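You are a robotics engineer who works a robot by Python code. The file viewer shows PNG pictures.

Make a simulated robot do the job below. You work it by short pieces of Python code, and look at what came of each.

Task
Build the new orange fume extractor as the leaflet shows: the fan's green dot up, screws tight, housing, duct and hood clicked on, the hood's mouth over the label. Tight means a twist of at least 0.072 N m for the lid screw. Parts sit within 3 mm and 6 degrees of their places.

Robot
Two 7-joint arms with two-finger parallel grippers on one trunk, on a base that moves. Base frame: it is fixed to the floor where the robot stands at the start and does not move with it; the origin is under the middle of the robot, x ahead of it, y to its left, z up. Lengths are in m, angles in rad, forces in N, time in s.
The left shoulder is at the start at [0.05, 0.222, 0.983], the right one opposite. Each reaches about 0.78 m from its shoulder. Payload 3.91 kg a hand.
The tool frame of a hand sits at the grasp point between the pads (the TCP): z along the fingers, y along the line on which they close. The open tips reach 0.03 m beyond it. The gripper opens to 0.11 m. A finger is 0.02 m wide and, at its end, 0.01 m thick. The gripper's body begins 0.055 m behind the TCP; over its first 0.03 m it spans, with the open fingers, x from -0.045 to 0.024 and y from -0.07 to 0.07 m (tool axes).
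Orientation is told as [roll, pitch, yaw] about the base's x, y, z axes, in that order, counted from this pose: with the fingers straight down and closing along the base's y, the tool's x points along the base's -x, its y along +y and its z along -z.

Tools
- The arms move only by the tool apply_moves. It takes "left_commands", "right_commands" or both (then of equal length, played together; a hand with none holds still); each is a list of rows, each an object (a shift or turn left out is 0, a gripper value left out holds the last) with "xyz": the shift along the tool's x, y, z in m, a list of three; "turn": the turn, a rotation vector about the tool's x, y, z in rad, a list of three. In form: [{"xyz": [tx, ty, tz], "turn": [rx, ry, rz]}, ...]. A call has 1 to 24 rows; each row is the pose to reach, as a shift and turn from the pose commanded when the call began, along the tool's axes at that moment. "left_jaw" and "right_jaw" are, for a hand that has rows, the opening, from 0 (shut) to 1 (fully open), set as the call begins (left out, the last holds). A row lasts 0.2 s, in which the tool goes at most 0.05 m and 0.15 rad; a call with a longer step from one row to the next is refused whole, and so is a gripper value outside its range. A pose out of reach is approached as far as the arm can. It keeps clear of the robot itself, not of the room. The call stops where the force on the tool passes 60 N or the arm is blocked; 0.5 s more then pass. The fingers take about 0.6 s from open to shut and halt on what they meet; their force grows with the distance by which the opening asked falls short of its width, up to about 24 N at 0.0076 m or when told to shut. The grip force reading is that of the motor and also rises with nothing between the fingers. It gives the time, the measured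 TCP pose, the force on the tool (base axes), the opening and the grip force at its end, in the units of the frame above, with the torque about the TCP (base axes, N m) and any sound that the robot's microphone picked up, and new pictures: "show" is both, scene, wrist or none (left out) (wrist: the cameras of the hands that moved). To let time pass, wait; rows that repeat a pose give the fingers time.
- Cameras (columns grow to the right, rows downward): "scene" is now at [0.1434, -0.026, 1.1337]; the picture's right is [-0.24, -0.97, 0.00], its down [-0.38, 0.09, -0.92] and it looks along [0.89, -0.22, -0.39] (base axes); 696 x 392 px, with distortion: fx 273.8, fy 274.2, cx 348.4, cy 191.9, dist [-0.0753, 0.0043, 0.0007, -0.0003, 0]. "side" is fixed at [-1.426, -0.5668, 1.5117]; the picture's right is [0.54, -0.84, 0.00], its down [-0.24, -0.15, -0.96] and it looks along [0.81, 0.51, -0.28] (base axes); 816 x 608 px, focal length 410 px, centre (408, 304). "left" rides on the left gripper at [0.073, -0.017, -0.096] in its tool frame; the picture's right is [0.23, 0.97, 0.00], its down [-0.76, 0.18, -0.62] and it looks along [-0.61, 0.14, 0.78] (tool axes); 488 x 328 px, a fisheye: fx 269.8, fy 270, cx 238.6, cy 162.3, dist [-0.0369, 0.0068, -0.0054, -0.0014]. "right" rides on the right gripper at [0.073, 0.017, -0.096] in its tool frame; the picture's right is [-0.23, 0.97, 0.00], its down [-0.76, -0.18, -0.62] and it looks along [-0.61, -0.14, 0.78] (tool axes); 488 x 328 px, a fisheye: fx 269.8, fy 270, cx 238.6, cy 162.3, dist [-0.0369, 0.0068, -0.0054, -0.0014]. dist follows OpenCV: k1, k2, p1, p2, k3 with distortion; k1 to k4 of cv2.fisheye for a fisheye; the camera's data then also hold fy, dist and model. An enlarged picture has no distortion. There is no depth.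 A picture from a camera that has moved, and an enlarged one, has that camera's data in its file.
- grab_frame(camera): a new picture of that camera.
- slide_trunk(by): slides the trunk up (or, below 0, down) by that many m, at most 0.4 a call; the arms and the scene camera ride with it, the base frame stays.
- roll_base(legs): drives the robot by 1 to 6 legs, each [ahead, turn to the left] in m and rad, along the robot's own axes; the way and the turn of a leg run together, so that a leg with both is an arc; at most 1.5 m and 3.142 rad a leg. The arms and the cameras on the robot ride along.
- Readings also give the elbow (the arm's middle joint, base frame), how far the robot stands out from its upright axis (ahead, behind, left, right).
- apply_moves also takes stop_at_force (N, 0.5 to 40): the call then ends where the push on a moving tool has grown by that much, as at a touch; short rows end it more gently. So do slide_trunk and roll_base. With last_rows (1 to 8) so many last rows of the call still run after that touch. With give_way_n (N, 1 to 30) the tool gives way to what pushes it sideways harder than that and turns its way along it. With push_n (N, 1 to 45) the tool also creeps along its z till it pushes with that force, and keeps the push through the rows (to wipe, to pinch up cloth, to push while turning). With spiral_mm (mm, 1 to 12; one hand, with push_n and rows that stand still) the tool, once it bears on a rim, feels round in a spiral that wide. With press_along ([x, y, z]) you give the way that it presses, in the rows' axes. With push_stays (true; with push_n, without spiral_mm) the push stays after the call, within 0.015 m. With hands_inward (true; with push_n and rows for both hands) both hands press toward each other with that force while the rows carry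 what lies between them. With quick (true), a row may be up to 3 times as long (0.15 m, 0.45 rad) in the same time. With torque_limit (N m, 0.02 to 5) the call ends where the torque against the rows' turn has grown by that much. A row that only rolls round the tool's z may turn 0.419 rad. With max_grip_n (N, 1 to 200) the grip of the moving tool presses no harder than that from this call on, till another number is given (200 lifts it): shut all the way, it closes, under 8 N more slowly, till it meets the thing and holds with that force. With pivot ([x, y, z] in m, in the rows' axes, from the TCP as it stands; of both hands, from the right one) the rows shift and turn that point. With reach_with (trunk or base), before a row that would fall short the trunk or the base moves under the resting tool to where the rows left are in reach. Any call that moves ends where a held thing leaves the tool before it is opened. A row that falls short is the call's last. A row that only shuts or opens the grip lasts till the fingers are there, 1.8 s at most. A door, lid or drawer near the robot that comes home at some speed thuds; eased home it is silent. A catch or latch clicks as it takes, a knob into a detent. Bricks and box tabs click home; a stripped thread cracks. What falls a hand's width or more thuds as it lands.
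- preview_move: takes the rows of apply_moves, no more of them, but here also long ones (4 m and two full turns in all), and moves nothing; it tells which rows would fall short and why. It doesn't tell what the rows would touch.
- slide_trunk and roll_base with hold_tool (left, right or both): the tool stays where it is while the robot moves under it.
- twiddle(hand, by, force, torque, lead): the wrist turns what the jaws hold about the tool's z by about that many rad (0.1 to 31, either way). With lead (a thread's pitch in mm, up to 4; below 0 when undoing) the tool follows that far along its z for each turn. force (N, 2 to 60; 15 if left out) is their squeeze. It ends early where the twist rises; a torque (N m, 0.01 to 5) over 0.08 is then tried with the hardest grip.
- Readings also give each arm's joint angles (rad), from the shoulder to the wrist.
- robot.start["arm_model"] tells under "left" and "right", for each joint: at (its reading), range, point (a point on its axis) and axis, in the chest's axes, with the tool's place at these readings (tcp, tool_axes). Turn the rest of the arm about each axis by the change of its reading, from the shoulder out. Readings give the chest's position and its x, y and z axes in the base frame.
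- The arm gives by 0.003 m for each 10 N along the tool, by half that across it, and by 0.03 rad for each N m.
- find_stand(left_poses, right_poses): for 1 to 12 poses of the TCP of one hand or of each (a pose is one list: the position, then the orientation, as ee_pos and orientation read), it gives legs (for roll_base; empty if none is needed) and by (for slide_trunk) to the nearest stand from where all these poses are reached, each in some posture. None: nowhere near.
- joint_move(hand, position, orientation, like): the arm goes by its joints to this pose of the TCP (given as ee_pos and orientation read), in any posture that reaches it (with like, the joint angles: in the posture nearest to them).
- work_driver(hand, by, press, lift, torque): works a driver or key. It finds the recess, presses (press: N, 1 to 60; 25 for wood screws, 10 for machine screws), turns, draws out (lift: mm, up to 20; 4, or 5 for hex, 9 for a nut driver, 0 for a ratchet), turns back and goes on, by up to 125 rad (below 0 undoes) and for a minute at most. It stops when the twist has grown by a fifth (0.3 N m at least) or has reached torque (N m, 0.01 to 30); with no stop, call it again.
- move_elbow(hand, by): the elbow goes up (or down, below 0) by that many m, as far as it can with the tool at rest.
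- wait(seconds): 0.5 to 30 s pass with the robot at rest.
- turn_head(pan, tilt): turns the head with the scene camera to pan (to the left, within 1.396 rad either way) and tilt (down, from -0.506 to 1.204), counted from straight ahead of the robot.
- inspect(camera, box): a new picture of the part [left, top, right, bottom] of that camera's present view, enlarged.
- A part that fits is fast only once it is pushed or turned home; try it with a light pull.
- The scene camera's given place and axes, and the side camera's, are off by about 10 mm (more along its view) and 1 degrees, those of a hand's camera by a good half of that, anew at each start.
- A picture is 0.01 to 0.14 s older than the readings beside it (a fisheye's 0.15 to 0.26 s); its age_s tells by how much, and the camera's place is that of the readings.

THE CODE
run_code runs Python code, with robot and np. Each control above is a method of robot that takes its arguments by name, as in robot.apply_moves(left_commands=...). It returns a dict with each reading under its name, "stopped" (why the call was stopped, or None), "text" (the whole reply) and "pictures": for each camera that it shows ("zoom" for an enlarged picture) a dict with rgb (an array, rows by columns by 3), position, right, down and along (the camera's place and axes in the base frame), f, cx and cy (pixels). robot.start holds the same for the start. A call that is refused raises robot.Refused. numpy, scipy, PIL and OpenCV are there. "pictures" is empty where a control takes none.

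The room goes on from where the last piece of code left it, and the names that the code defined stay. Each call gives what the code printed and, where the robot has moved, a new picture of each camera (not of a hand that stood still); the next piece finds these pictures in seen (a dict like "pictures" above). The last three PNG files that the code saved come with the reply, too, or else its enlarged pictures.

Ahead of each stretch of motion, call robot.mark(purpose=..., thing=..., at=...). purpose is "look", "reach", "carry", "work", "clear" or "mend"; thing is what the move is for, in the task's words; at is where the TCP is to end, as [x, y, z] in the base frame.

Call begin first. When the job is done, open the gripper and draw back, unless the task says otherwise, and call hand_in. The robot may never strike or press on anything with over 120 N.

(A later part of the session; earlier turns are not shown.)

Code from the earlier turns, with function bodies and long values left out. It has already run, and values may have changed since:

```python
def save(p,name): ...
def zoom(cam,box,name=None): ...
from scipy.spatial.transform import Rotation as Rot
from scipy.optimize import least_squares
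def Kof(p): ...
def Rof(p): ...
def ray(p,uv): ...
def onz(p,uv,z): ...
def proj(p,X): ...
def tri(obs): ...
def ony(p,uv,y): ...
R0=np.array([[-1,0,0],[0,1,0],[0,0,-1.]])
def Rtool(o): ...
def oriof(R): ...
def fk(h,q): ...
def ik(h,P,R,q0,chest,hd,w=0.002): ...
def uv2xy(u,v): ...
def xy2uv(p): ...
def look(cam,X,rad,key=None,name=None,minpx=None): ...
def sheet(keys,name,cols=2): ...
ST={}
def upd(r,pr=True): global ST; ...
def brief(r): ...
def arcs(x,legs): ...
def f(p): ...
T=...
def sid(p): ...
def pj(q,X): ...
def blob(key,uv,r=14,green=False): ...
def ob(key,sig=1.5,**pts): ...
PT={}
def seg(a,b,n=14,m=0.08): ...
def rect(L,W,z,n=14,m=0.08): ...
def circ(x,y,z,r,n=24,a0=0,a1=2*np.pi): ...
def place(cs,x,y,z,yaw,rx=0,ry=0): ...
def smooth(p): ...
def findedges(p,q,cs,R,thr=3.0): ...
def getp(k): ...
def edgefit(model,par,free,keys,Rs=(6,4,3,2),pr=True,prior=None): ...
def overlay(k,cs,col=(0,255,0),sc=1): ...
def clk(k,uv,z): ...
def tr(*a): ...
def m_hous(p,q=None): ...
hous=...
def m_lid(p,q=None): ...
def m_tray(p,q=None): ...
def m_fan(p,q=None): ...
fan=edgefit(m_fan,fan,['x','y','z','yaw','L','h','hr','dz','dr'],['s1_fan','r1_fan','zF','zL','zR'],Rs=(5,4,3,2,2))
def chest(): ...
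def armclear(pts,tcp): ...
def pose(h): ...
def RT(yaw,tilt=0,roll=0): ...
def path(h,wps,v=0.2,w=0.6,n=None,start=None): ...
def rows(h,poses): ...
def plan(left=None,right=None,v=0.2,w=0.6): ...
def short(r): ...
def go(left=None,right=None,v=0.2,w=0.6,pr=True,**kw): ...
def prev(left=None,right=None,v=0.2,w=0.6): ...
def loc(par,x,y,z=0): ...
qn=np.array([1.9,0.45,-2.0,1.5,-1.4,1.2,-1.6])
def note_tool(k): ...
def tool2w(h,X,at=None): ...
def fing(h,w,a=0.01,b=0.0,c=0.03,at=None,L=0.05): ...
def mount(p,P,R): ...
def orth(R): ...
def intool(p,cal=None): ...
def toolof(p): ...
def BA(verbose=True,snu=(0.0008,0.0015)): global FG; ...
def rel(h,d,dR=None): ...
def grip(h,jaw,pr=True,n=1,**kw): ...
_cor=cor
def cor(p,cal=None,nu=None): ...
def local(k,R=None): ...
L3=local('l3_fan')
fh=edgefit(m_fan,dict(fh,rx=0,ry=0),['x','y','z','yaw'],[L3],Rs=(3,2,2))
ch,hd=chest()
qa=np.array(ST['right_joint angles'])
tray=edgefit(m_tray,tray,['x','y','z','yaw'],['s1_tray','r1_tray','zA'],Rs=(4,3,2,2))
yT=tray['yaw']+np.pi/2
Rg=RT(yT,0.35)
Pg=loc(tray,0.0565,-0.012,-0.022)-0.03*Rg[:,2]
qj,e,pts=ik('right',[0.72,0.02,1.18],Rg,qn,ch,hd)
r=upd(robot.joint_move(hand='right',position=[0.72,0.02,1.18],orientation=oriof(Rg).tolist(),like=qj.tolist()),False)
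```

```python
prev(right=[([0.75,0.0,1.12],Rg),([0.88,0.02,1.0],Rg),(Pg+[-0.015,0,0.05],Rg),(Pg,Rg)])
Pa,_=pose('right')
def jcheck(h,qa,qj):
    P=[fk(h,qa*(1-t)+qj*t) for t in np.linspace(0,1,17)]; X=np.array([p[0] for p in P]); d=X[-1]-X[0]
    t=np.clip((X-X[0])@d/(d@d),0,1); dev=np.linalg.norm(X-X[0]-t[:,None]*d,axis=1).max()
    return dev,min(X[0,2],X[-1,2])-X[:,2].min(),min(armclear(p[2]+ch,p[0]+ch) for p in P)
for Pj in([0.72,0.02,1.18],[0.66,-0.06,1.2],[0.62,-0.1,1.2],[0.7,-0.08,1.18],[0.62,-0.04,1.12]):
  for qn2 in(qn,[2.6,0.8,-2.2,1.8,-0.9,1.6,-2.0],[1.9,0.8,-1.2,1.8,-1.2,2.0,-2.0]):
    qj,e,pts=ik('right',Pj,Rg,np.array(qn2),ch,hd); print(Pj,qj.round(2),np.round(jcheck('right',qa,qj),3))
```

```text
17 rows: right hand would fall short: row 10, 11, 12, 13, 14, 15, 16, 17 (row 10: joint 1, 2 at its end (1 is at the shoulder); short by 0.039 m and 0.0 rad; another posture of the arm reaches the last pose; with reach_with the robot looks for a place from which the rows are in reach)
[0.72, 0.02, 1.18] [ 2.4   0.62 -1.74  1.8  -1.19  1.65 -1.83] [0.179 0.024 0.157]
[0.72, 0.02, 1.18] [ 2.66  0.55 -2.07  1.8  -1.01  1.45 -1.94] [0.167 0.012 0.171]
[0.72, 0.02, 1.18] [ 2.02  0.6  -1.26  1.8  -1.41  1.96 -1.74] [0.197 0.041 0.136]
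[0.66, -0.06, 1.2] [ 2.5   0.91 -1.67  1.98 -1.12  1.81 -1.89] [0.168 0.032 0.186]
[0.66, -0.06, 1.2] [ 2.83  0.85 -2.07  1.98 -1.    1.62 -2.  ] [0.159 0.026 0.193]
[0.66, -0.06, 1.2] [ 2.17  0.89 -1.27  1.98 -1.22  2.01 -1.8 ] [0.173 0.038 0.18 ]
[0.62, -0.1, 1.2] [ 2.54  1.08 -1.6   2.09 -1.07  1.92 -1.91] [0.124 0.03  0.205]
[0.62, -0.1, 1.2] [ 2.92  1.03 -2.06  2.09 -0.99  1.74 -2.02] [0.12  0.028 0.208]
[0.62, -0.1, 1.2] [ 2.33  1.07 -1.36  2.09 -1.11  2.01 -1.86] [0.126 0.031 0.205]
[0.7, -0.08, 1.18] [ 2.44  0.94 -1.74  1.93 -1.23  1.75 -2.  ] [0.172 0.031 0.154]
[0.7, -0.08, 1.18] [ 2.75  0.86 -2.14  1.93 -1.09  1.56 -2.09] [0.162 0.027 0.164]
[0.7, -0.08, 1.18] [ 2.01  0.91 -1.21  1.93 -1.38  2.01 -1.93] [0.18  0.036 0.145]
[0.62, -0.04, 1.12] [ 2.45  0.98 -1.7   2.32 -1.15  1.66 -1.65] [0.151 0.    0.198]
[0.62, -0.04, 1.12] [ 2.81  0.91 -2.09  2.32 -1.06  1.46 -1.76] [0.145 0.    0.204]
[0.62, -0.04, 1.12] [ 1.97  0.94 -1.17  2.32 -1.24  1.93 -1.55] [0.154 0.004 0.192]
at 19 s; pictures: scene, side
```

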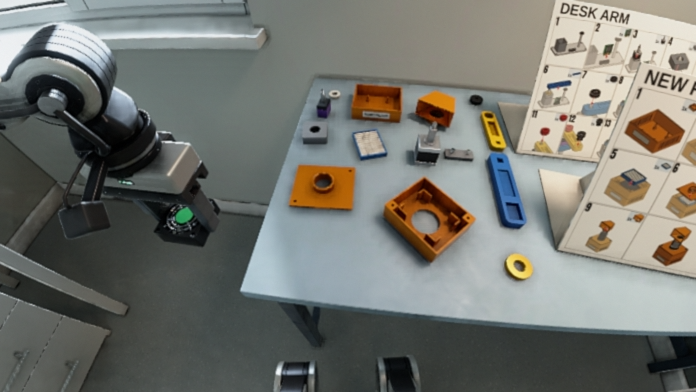

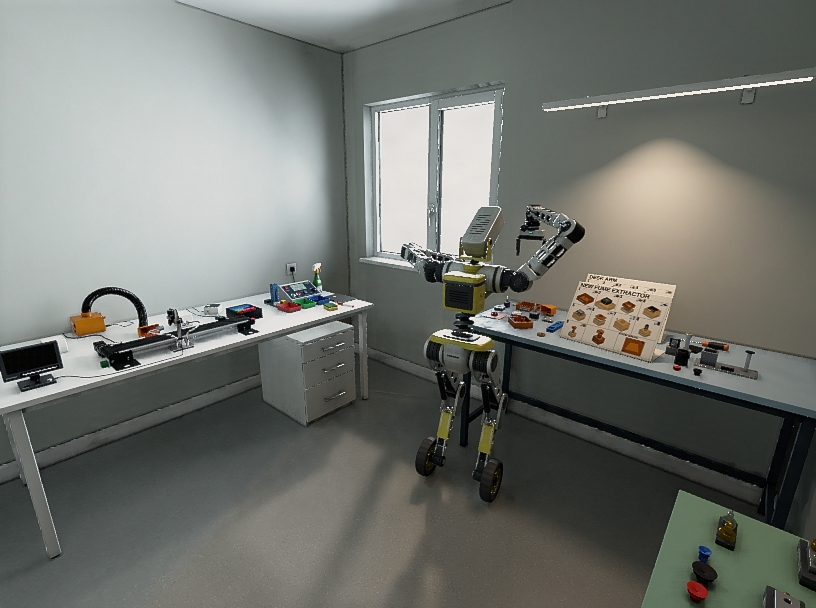

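```python
done=False
for Pj,qn2 in(([0.66,-0.06,1.18],[2.6,0.8,-2.2,1.8,-0.9,1.6,-2.0]),([0.63,-0.06,1.13],[2.4,0.9,-1.9,2.2,-1.1,1.6,-1.8]),([0.62,-0.1,1.18],[2.6,1.0,-1.8,2.1,-1.0,1.8,-2.0])):
    qj,e,pts=ik('right',Pj,Rg,np.array(qn2),ch,hd)
    try:
        r=upd(robot.joint_move(hand='right',position=Pj,orientation=oriof(Rg).tolist(),like=qj.tolist()),False); short(r); done=True; break
    except robot.Refused as ex: print(Pj,ex)
if done: prev(right=[([0.88,0.02,1.0],Rg),(Pg+[-0.015,0,0.05],Rg),(Pg,Rg)])
```

```text
[0.66, -0.06, 1.18] it found no way there; nothing moved
t 24.8 stopped: None
  > stops so far: 1
  left [0.6343, 0.3578, 0.9315] [0.004, -0.002, -0.172] F [0.2, 0.1, -0.8] T [-0.02, 0.01, 0.01] w 0.0591 g 23.4 
     q [2.014, 1.002, -2.028, 2.304, -1.447, 1.361, -2.079] el [0.5219, 0.6171, 1.1806]
  right [0.6304, -0.0598, 1.1311] [-0.002, -0.349, -0.162] F [-0.2, 0.5, 0.0] T [0.01, 0.0, 0.01] w 0.1099 g 0.1 
     q [2.508, 1.028, -1.765, 2.267, -1.155, 1.677, -1.766] el [0.4664, -0.3151, 1.2493]
  chest [0.3108, 0.1537, 1.1122]
14 rows: every row is in reach
at 25 s; pictures: scene, right, side
```

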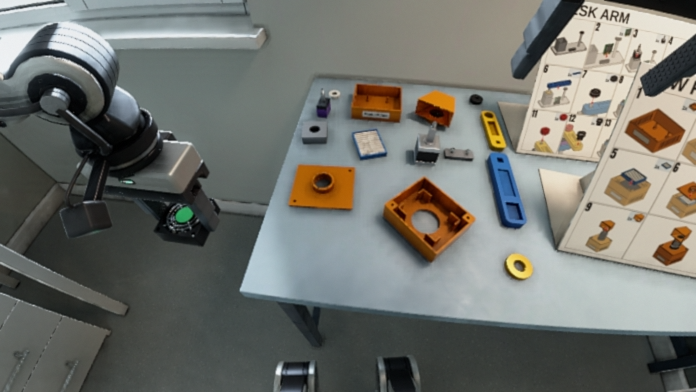

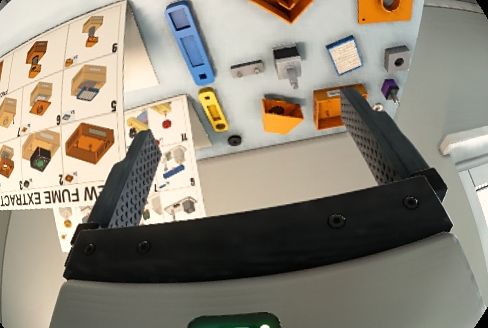

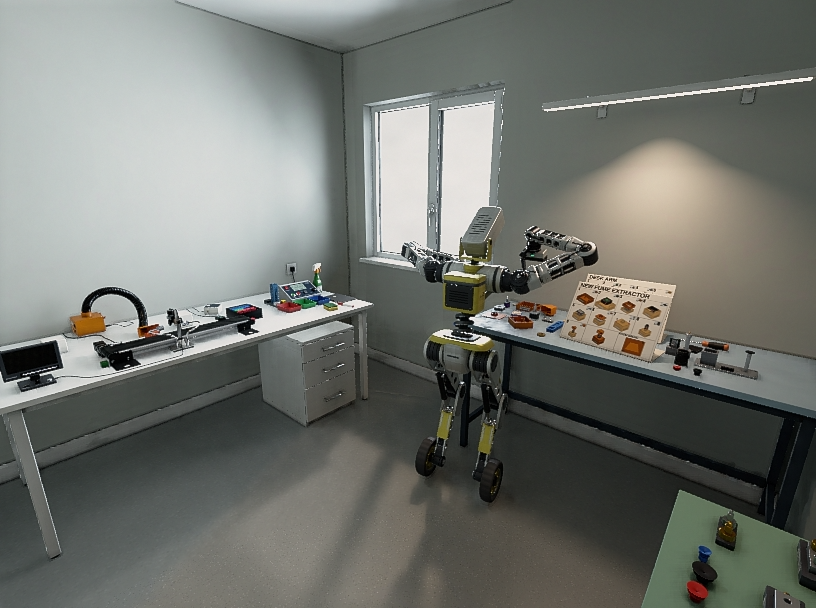

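```python
for k in('hepa','hood','scr'): look('right',T[k][0],T[k][1]*1.1,'r3_'+k)
look('right',[0.66,-0.39,0.97],0.13,'r3_leaf')
r=go(right=[([0.86,0.015,1.01],Rg),(Pg+[-0.012,0.002,0.047],Rg)],right_jaw=0.16)
look('right',loc(tray,0.01,0,-0.005),0.075,'r4_tray'); look('right',[0.96,-0.06,0.84],0.06,'r4_hood')
sheet([overlay('r4_tray',m_tray(tray)),'r4_hood','r3_leaf','r3_hood'],'a.png')
```

```text
t 27.8 stopped: None
  > right joints allow a turn about the tool's z of: [5.236, -0.698]
  > stops so far: 1
  left [0.6343, 0.3575, 0.9316] [0.004, -0.002, -0.172] F [-0.3, 0.0, -0.6] T [-0.03, 0.01, -0.01] w 0.0591 g 23.5 
     q [2.012, 1.0, -2.03, 2.304, -1.449, 1.36, -2.079] el [0.5236, 0.6165, 1.1805]
  right [0.9614, 0.0072, 0.8888] [0.005, -0.35, -0.164] F [-0.2, -0.5, 0.5] T [0.03, 0.0, -0.02] w 0.0172 g 0.0 
     q [1.646, 0.258, -1.953, 0.902, -1.552, 1.091, -2.281] el [0.6557, -0.1284, 1.1291]
  chest [0.3103, 0.1544, 1.1117]
at 28 s; pictures: scene, right, side, a.png
```

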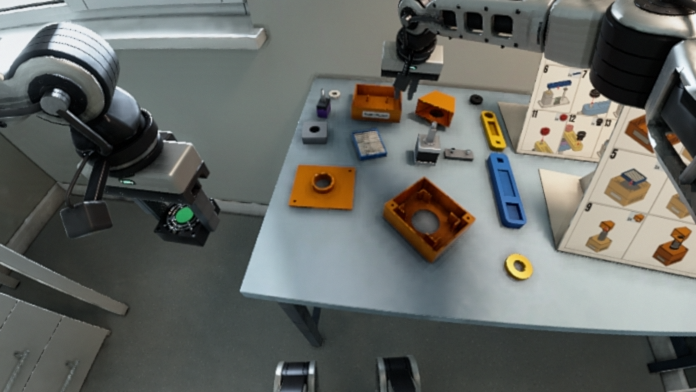

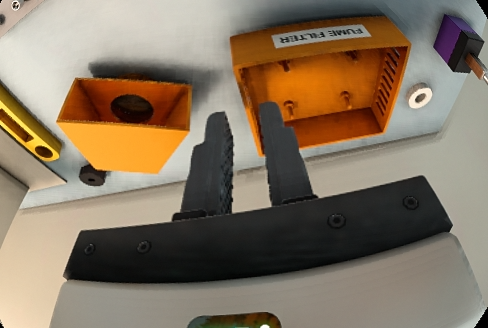

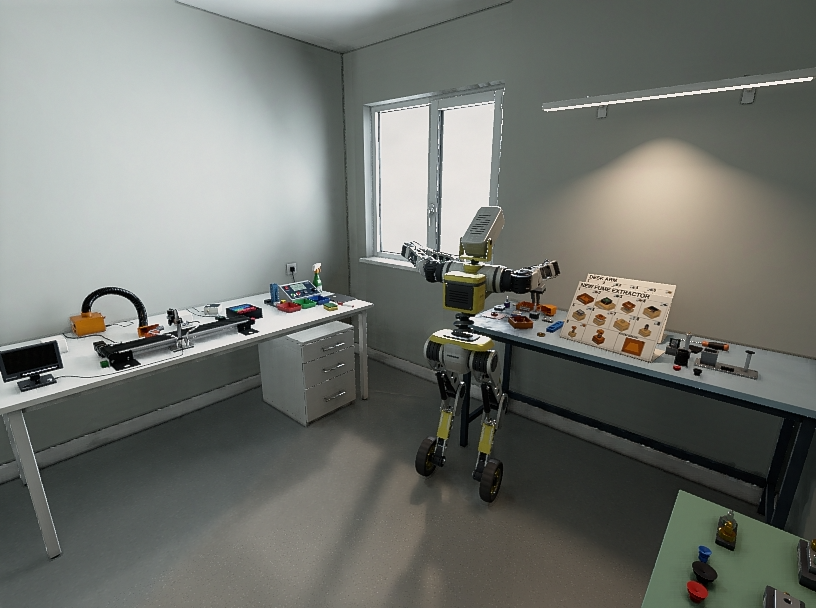

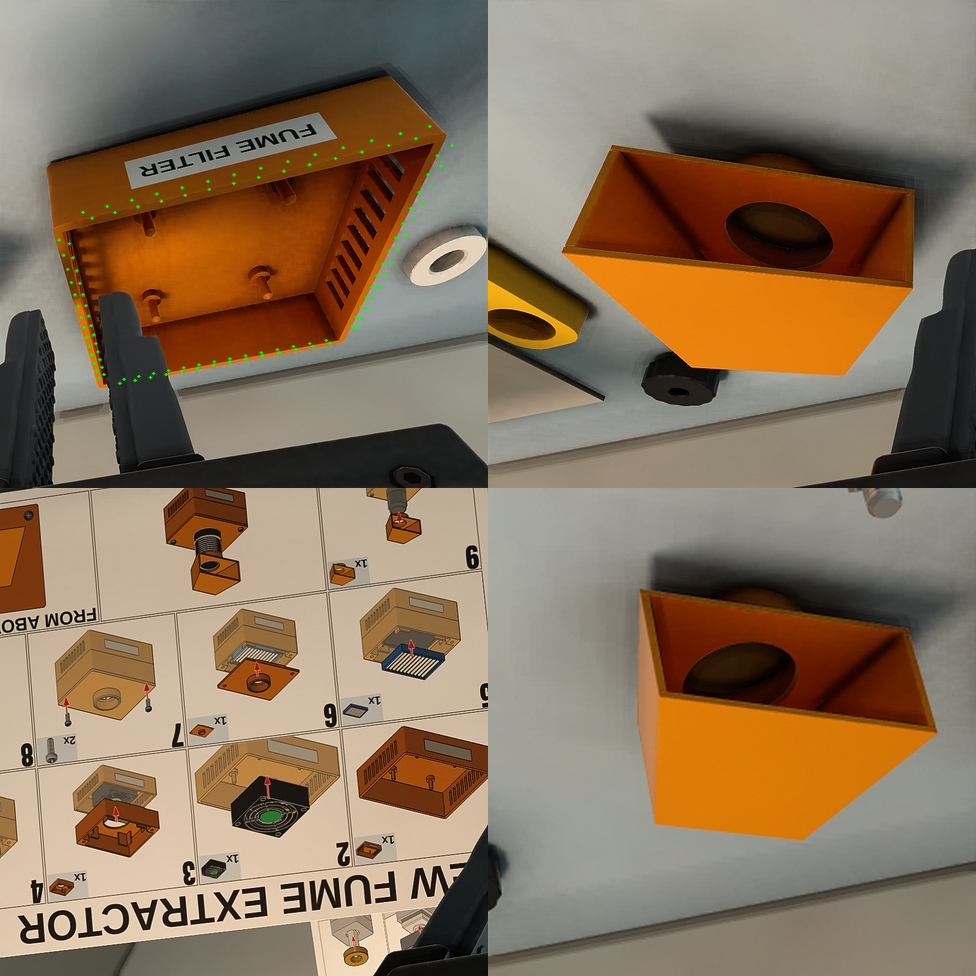

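```python
ob('r4_tray',TL=(338,139),TR=(132,189),BR=(124,162),BL=(322,111))
ob('r4_hood',OFL=(425,286),OFR=(74,252),OBR=(205,366),OBL=(355,376))
ob('r3_hood',OFL=(449,243),OFR=(173,204),OBR=(167,335),OBL=(317,352))
BA()
tray.update(x=1.0088,y=0.0582,z=0.8335,L=0.1155,W=0.0995)
tray=edgefit(m_tray,tray,['x','y','z','yaw'],['s1_tray','r1_tray','r4_tray'],Rs=(5,4,3,2,2))
sheet([overlay('r4_tray',m_tray(tray),sc=2)],'a.png',1)
Pt,Rt=toolof('r4_tray'); print(Pt,oriof(Rt))
yT=tray['yaw']+np.pi/2; Rg=RT(yT,0.35); Pg=loc(tray,0.0564,-0.012,-0.022)-0.03*Rg[:,2]; print(Pg-Pt,yT)
for n in('OFL','OFR','OBR','OBL'): print(n,PT[n])
```

```text
rms 0.4536276295784248 fing 0.9526060647526582 [ 9.5005  0.2554 29.965 ]
scene [-0.4 -6.1  1.3 -6.3 -6.9 -4.4] sd [1.1 1.3 1.3 2.2 1.9 2.1]
left [ 1.5 -1.8 -1.4  1.9 -3.4 -0.6] sd [0.4 0.5 1.3 2.1 2.1 1.7]
right [-3.9  1.7 -4.5 -4.9 -0.6  5. ] sd [0.3 0.5 1.2 2.  1.6 1.6]
left [0.3097 0.1107 1.1879] [0.4 0.2 0.3 0.1 0.3 0.4]
left [0.541  0.2165 0.9724] [-0.3 -0.9 -0.3  0.8 -0.5  0.5]
left [0.6195 0.2655 1.3191] [ 0.   0.4 -0.  -0.9  0.1  0.2]
right [ 0.2091 -0.1738  1.1888] [-0.1  0.4  0.1 -0.6 -0.2  0.7]
right [ 0.5208 -0.0199  1.319 ] [-0.2  0.1  0.  -0.3 -0.4  0. ]
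right [ 0.5209 -0.0199  1.3189] [-0.3  0.   0.1 -0.5 -0.1 -0.4]
right [ 0.5345 -0.0252  1.1939] [ 0.2 -0.3 -0.   1.   0.5 -0.3]
right [0.8649 0.04   0.9516] [ 0.3  0.3 -0.4 -0.1  0.3 -0.5]
scene [ 0.1434 -0.026   1.1337] [ 0.1  0.3 -0.3 -0.1 -0.1  0.1]
scene [0.4345 0.1497 1.2138] [-0.1 -0.3  0.3  0.   0.  -0.2]
{'x': 1.01, 'y': 0.0572, 'z': 0.8335, 'yaw': -1.738, 'L': 0.1155, 'W': 0.0995, 't': 0.0028} n 327 med 0.45
[0.9619 0.007  0.8871] [ 0.0037 -0.3494 -0.1677]
[ 0.0168 -0.0017 -0.0474] -0.1672530916601378
OFL [ 0.9691 -0.0285  0.8539]
OFR [ 0.9161 -0.0979  0.8539]
OBR [ 0.9714 -0.1161  0.8541]
OBL [ 1.0006 -0.0762  0.8547]
at 28 s; pictures: a.png
```

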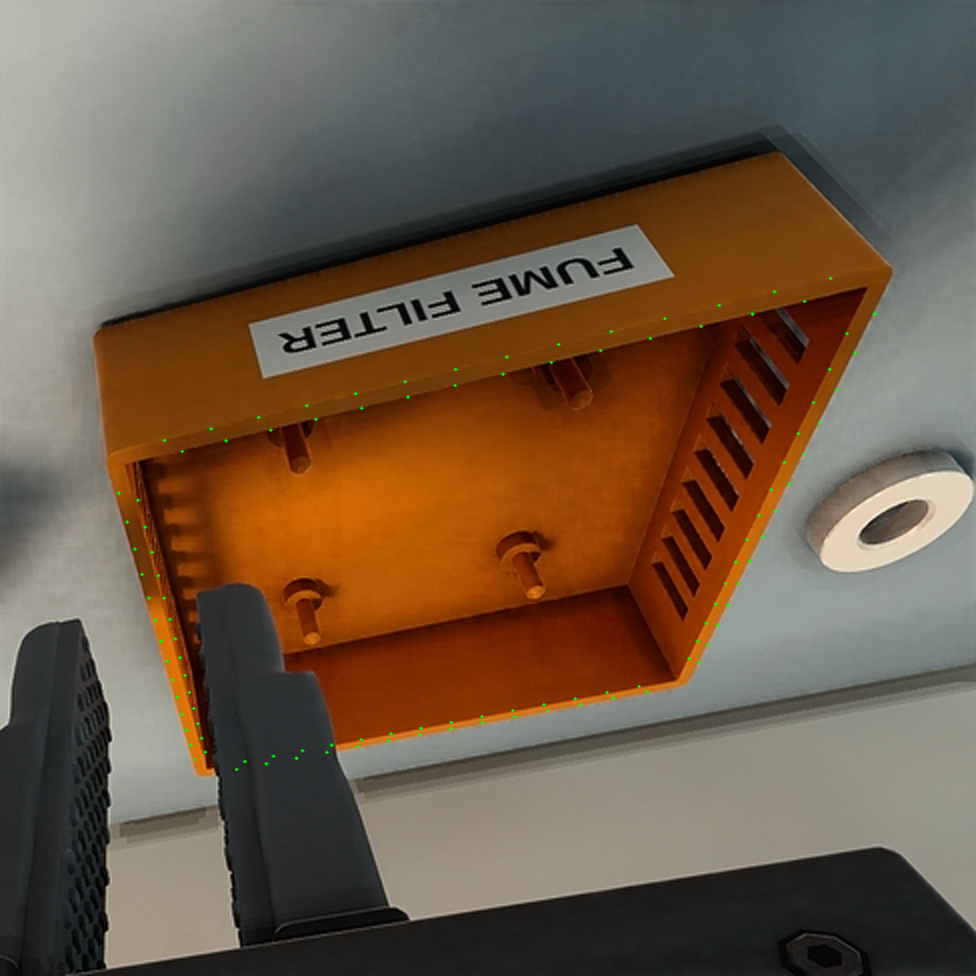

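```python
d=Pg-Pt
go(right=[rel('right',[d[0]*0.7,d[1],d[2]*0.45]),rel('right',d)],v=0.08,pr=False)
print(ST['stopped'],ST['right_ee_pos'],ST['right_ft_force'])
grip('right',0.0)
robot.mark(purpose='carry',thing='base tray',at=[0.607,0.108,0.84])
r=go(right=[rel('right',[0,0,0.012])],v=0.03,stop_at_force=6)
look('right',loc(tray,0.01,0,0.005),0.075,'r5_tray','a.png')
```

```text
None [0.9804, 0.0053, 0.8411] [-1.0, 0.9, 0.3]
t 29.5 stopped: None
  > right joints allow a turn about the tool's z of: [5.411, -0.524]
  > stops so far: 1
  left [0.6344, 0.3576, 0.9315] [0.004, -0.002, -0.172] F [0.5, 0.5, -0.2] T [0.01, -0.01, -0.01] w 0.0591 g 23.9 
     q [2.012, 1.0, -2.03, 2.304, -1.449, 1.36, -2.079] el [0.5236, 0.6165, 1.1805]
  right [0.9804, 0.0054, 0.841] [0.003, -0.352, -0.166] F [0.1, -0.1, -0.2] T [-0.02, 0.02, 0.0] w 0.0027 g 23.8 
     q [1.518, 0.157, -1.941, 0.658, -1.541, 1.028, -2.4] el [0.66, -0.094, 1.0924]
  chest [0.3104, 0.1545, 1.1117]
t 30.5 stopped: None
  > right joints allow a turn about the tool's z of: [5.411, -0.524]
  > stops so far: 1
  left [0.6345, 0.3576, 0.9315] [0.004, -0.002, -0.172] F [-0.6, -0.6, 0.1] T [0.0, 0.01, 0.02] w 0.0591 g 23.6 
     q [2.012, 1.0, -2.03, 2.304, -1.449, 1.36, -2.079] el [0.5236, 0.6165, 1.1805]
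  right [0.9778, 0.0054, 0.8523] [-0.001, -0.353, -0.166] F [-0.2, 0.9, -2.1] T [-0.11, 0.04, 0.04] w 0.0027 g 23.7 
     q [1.545, 0.169, -1.937, 0.686, -1.539, 1.049, -2.391] el [0.6579, -0.1007, 1.0956]
  chest [0.3105, 0.1544, 1.1117]
at 31 s; pictures: scene, right, side, a.png
```

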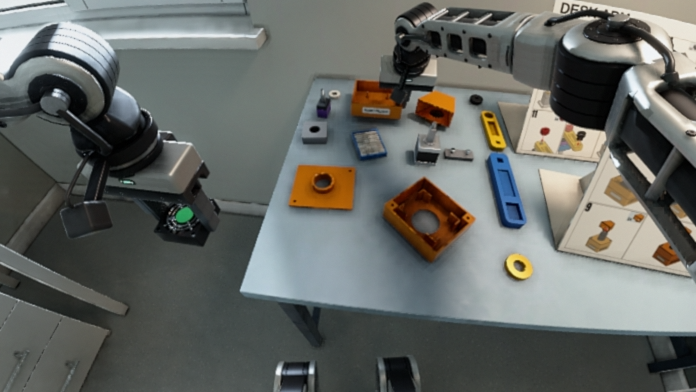

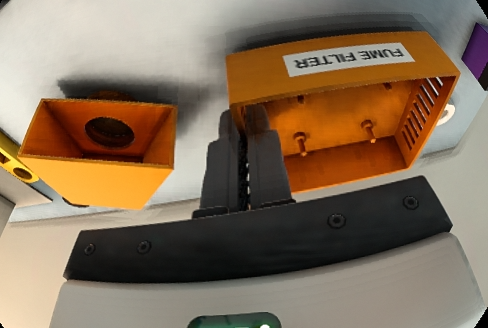

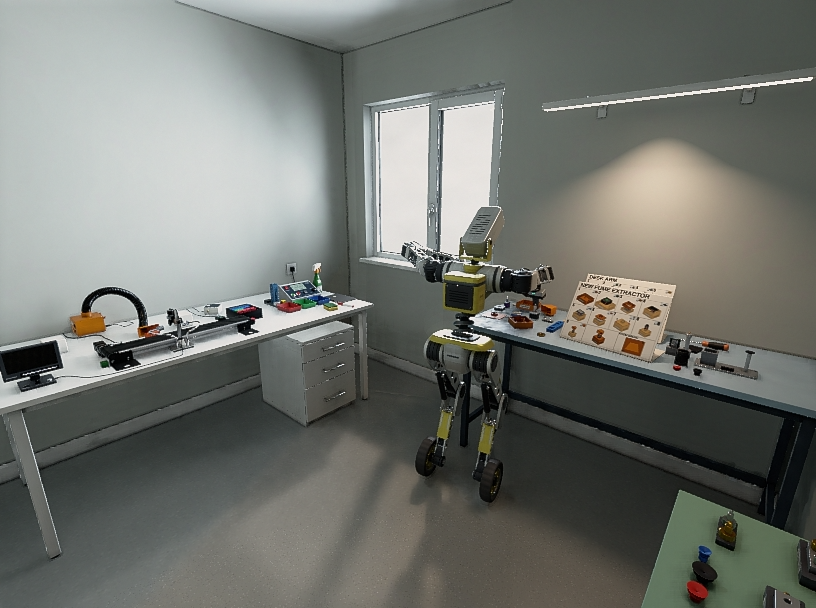

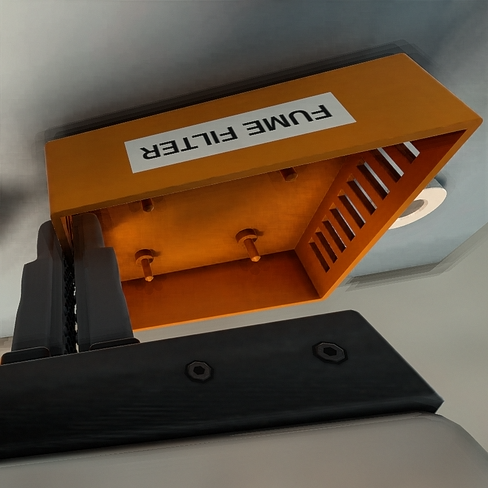

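```python
def fitpts(k,model_pts,uvs,par,free):
    q=cor(getp(k)); par=dict(par)
    def f(x):
        pp=dict(par); pp.update(zip(free,x)); X=place([np.array(model_pts,float)],pp['x'],pp['y'],pp['z'],pp['yaw'],pp.get('rx',0),pp.get('ry',0))[0]
        return (pj(q,X)-np.array(uvs)).ravel()
    s=least_squares(f,[par.get(n,0) for n in free],x_scale=0.001); par.update(zip(free,s.x)); print('pts rms',s.fun.std().round(2)); return par
def toloc(par,X): return Rot.from_euler('z',-par['yaw']).apply(np.array(X)-[par['x'],par['y'],par['z']])
LAB=[toloc(tray,PT[n]) for n in('TL','TR','BR','BL')]; print(np.array(LAB))
t2=fitpts('r5_tray',LAB+[(-0.055,0.047,0),(-0.055,-0.047,0)],[(357,122),(133,174),(124,141),(341,92),(320,297),(467,125)],tray,['x','y','z','yaw','rx','ry'])
t2=edgefit(m_tray,t2,['x','y','z','yaw','rx','ry'],['r5_tray'],Rs=(4,3,2))
save(overlay('r5_tray',m_tray(t2),sc=2),'a.png')
Pt,Rt=toolof('r5_tray'); off=np.array([t2['x'],t2['y'],t2['z']])-Pt; print(off)
W1=np.array([0.638,0.160,0.8335]); Pp=W1-off; print(Pp)
prev(right=[(pose('right')[0]+[-0.01,0.005,0.045],Rg),([0.80,0.075,0.905],Rg),(Pp+[0.02,0,0.045],Rg),(Pp+[0,0,0.006],Rg)],v=0.15)
```

```text
[[-0.0314 -0.0491 -0.0093]
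 [ 0.0312 -0.0499 -0.0085]
 [ 0.0311 -0.0502 -0.0232]
 [-0.0313 -0.0505 -0.0228]]
pts rms 2.12
{'x': 1.009, 'y': 0.0568, 'z': 0.846, 'yaw': -1.7391, 'L': 0.1155, 'W': 0.0995, 't': 0.0028, 'rx': -0.0006, 'ry': -0.0017} n 99 med 0.21
[ 0.0299  0.0519 -0.0065]
[0.6081 0.1081 0.84  ]
18 rows: every row is in reach
at 31 s; pictures: scene, side, a.png
```

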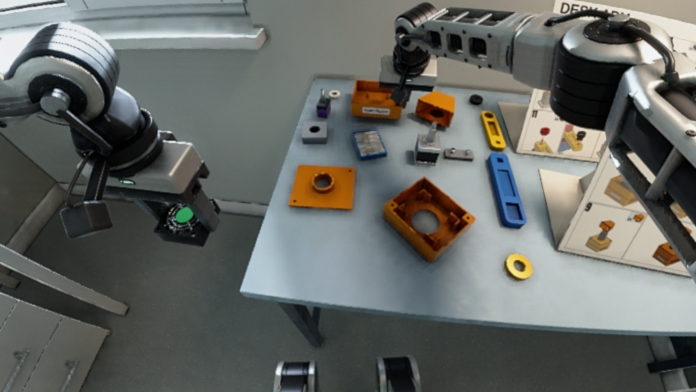

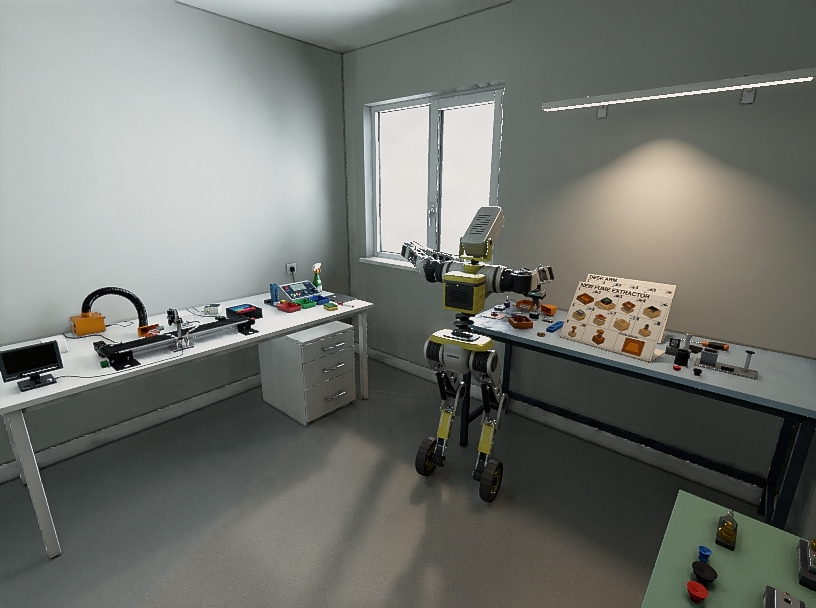

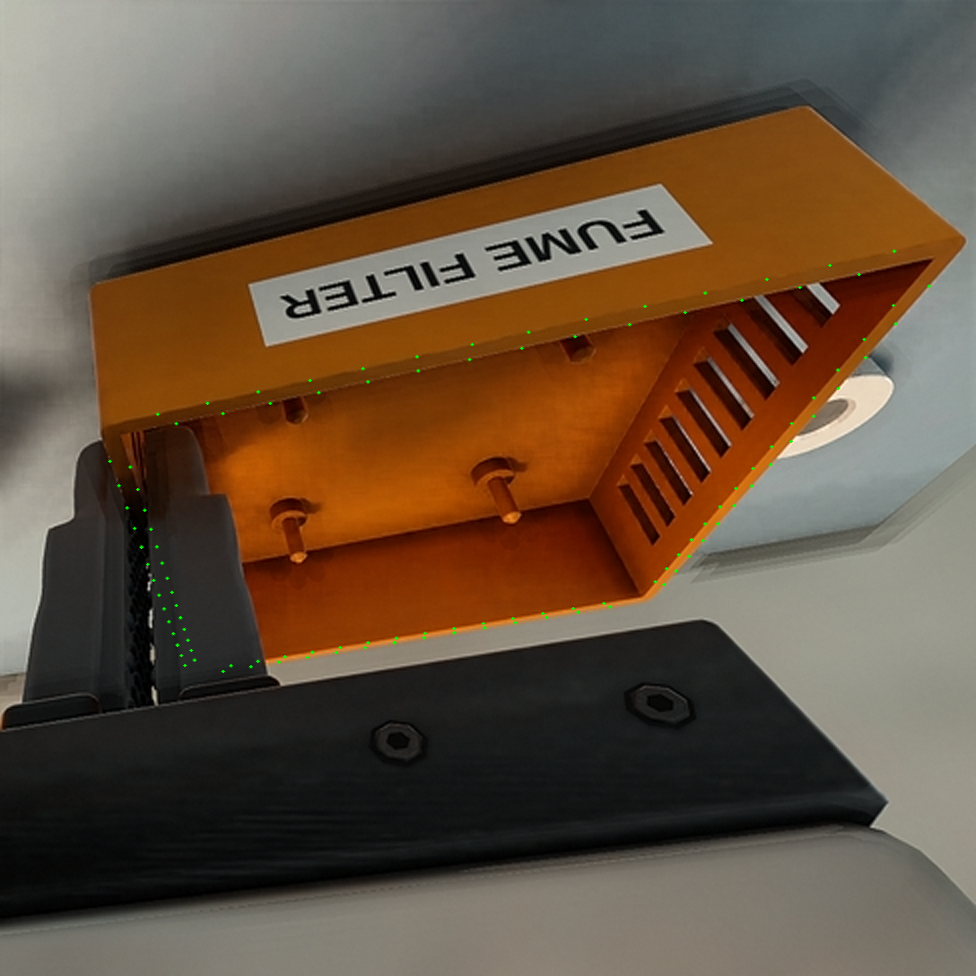

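```python
go(right=[(pose('right')[0]+[-0.01,0.005,0.045],Rg),([0.80,0.075,0.905],Rg),(Pp+[0.02,0,0.045],Rg),(Pp+[0,0,0.007],Rg)],v=0.15)
if ST['stopped'] is None:
    r=go(right=[rel('right',[0,0,-0.012])],v=0.02,stop_at_force=3.5)
```

```text
t 34.5 stopped: None
  > right joints allow a turn about the tool's z of: [4.189, -2.443]
  > stops so far: 1
  left [0.6343, 0.3575, 0.9315] [0.002, 0.0, -0.172] F [0.0, 0.0, -0.6] T [-0.01, 0.03, -0.01] w 0.0591 g 24.1 
     q [2.007, 1.0, -2.032, 2.304, -1.456, 1.356, -2.077] el [0.5237, 0.617, 1.1826]
  right [0.6111, 0.1091, 0.8486] [0.003, -0.347, -0.168] F [0.1, 0.1, 0.4] T [-0.02, -0.02, -0.02] w 0.0024 g 24.2 
     q [1.796, 0.192, -2.105, 2.29, -2.009, 1.292, -0.782] el [0.6509, -0.1044, 1.1718]
  chest [0.3118, 0.1535, 1.1153]
t 35.6 stopped: stopped in row 3 (right hand): the force on the tool changed by as much as was asked; the commanded pose now lies on the row's line, as far along as the tool got
  > right joints allow a turn about the tool's z of: [4.363, -2.443]
  > stops so far: 1
  > stopped in row 3 (right hand): the force on the tool changed by as much as was asked; the commanded pose now lies on the row's line, as far along as the tool got
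  left [0.6343, 0.3576, 0.9315] [0.004, 0.0, -0.172] F [-0.8, -0.3, -0.2] T [-0.03, 0.01, -0.03] w 0.0591 g 24.0 
     q [2.007, 1.0, -2.032, 2.304, -1.456, 1.356, -2.077] el [0.5237, 0.617, 1.1826]
  right [0.6098, 0.1083, 0.8432] [0.0, -0.342, -0.168] F [-0.6, -0.2, 0.0] T [-0.02, 0.01, 0.0] w 0.0024 g 23.9 
     q [1.784, 0.19, -2.115, 2.286, -2.023, 1.29, -0.778] el [0.6527, -0.1068, 1.1659]
  chest [0.3117, 0.1534, 1.1152]
at 36 s; pictures: scene, right, side
```

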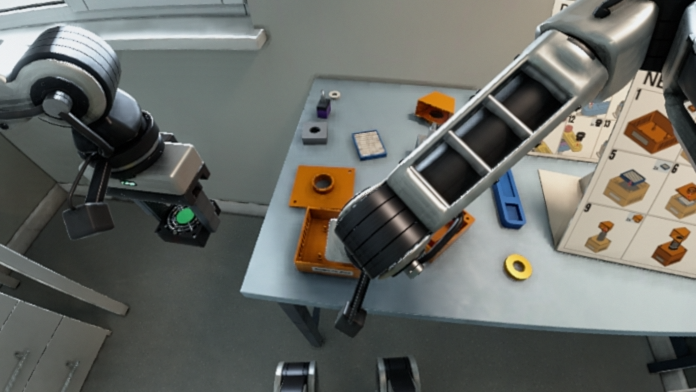

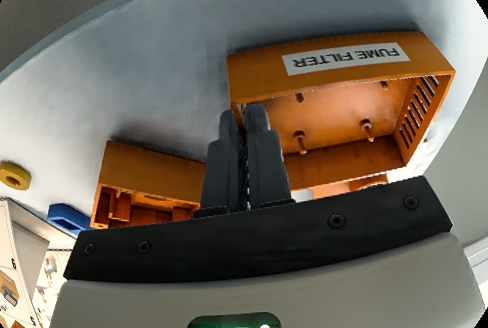

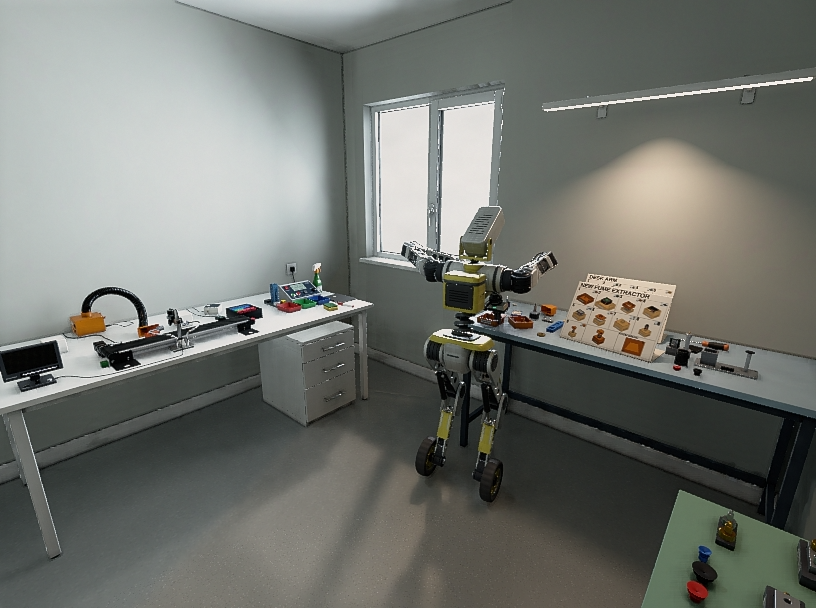

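```python
t3=dict(t2,x=0.639,y=0.160,z=0.8345)
look('right',loc(t3,0.01,0,-0.005),0.075,'r6_tray'); look('scene',loc(t3,0,0,-0.01),0.085,'s6_tray'); look('left',loc(t3,0,0,-0.01),0.085,'l6_tray')
Pt6,Rt6=toolof('r6_tray'); print(Pt6,oriof(Rt6))
t3.update(zip('xyz',Pt6+off))
t3=edgefit(m_tray,t3,['x','y','z','yaw','rx','ry'],['r6_tray'],Rs=(8,6,4,3,2))
sheet([overlay('r6_tray',m_tray(t3)),overlay('s6_tray',m_tray(t3)),overlay('l6_tray',m_tray(t3))],'a.png')
```

```text
[0.6105 0.1087 0.8438] [ 0.0013 -0.3449 -0.1687]
{'x': 0.6427, 'y': 0.1603, 'z': 0.8342, 'yaw': -1.7408, 'L': 0.1155, 'W': 0.0995, 't': 0.0028, 'rx': 0.0011, 'ry': -0.0025} n 96 med 0.19
at 36 s; pictures: a.png
```

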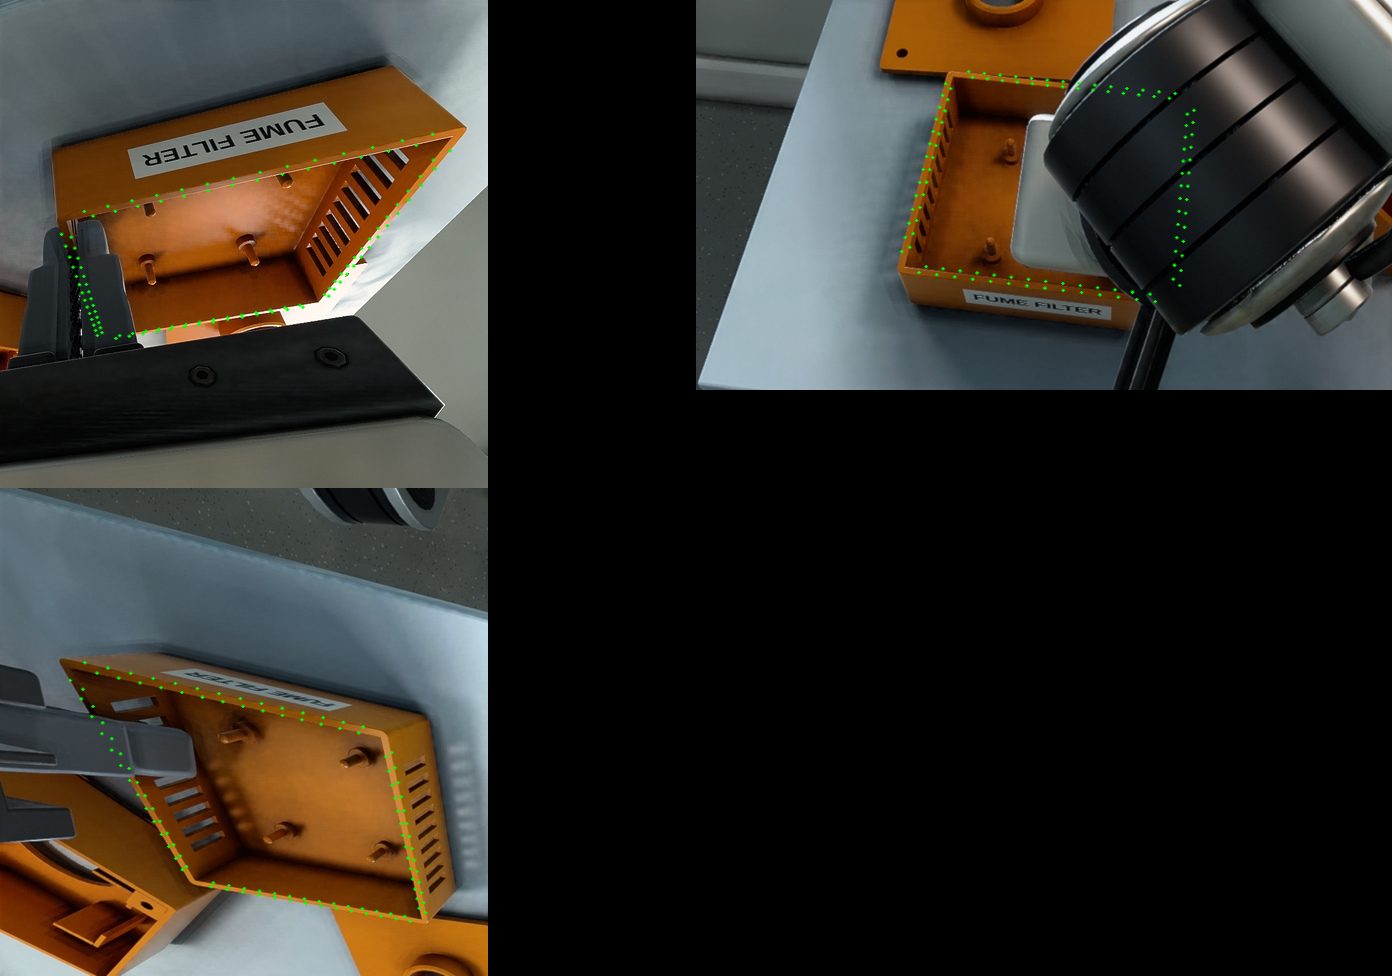

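```python
def go2(left=None,right=None,v=0.2,w=0.6,lag={},pr=True,prevw=False,**kw):
    W={h:x for h,x in(('left',left),('right',right)) if x is not None}
    Pz={h:[pose(h)]*lag.get(h,0)+path(h,x,v,w) for h,x in W.items()}; N=max(len(p) for p in Pz.values())
    a={h+'_commands':rows(h,p+[p[-1]]*(N-len(p))) for h,p in Pz.items()}
    if prevw: print(N,'rows:',robot.preview_move(**a)['text']); return
    r=robot.apply_moves(**a,**kw); upd(r,False)
    if pr: short(r)
    return r
hous=edgefit(m_hous,hous,['x','y','z','yaw'],['s1_hous','r1_hous','l1_hous'],Rs=(5,4,3,2,2))
yH=hous['yaw']   # closing across the short side: tool y along the housing's y
tray=dict(t3,rx=0,ry=0); yT=tray['yaw']+np.pi/2
Pf=np.array([tray['x'],tray['y'],0.864])-Rot.from_euler('z',yT).apply([fh['x'],fh['y'],0])
Pr=pose('right')[0]
RW=[(Pr+[-0.003,0,0.045],RT(yT,0.3)),([0.65,0.01,0.95],RT(-0.8,0.1)),([0.69,-0.07,0.97],RT(yH))]
LW=[([0.64,0.2,0.915],RT(yT)),(Pf+[0,0,0.02],RT(yT)),(Pf,RT(yT))]
go2(left=LW,right=RW,w=0.68,lag={'left':12},prevw=True)
```

```text
{'x': 0.6794, 'y': 0.0062, 'z': 0.8367, 'yaw': -2.5161, 'L': 0.1153, 'W': 0.0993, 't': 0.0028, 'hx': 0.0479, 'hy': 0.0399, 'hr': 0.0025} n 397 med 0.3
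22 rows: every row is in reach
at 36 s; pictures: scene, side
```

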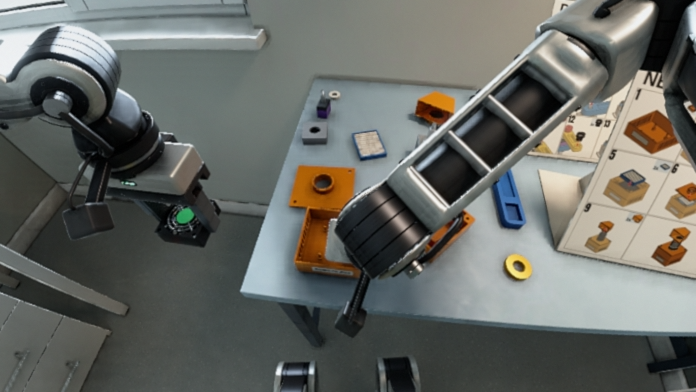

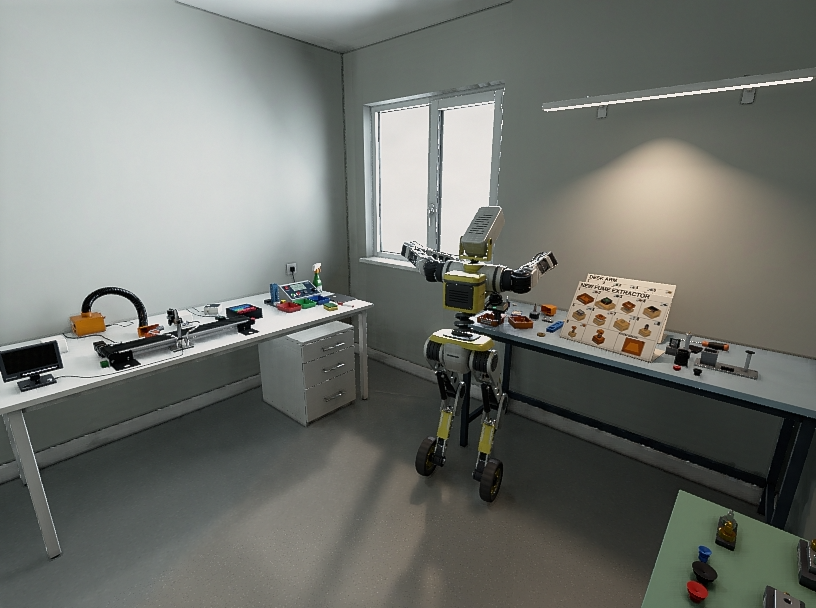

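```python
robot.mark(purpose='clear',thing='base tray',at=[0.69,-0.07,0.97])
grip('right',0.16,pr=False)
robot.mark(purpose='carry',thing='fan',at=Pf.tolist())
go2(left=LW,right=RW,w=0.68,lag={'left':13})
look('left',tool2w('left',[0.015,0,0.03]),0.08,'l7_all'); look('left',tool2w('left',[0,0,0.012]),0.047,'l7_fan')
look('left',loc(tray,-0.035,-0.035,-0.01),0.035,'l7_a'); look('left',loc(tray,0.035,-0.035,-0.01),0.035,'l7_b')
sheet([overlay('l7_all',m_tray(tray)),'l7_fan',overlay('l7_a',m_tray(tray)),overlay('l7_b',m_tray(tray))],'a.png')
```

```text
t 41.0 stopped: None
  > left joints allow a turn about the tool's z of: [1.222, -4.712]
  > right joints allow a turn about the tool's z of: [2.618, -3.316]
  > stops so far: 1
  left [0.6423, 0.161, 0.865] [-0.003, 0.003, -0.169] F [-0.3, 0.2, -0.1] T [0.02, -0.01, 0.01] w 0.0591 g 24.0 
     q [1.766, 0.232, -1.969, 1.955, -1.517, 1.173, -1.641] el [0.6503, 0.4286, 1.1637]
  right [0.6898, -0.0688, 0.9712] [0.004, 0.002, -2.521] F [0.0, 0.4, 0.2] T [-0.02, 0.01, 0.0] w 0.0176 g 0.0 
     q [2.108, 0.97, -2.046, 2.086, -1.325, 1.412, 0.408] el [0.5251, -0.3004, 1.2026]
  chest [0.3118, 0.1534, 1.1156]
at 41 s; pictures: scene, right, left, side, a.png
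```

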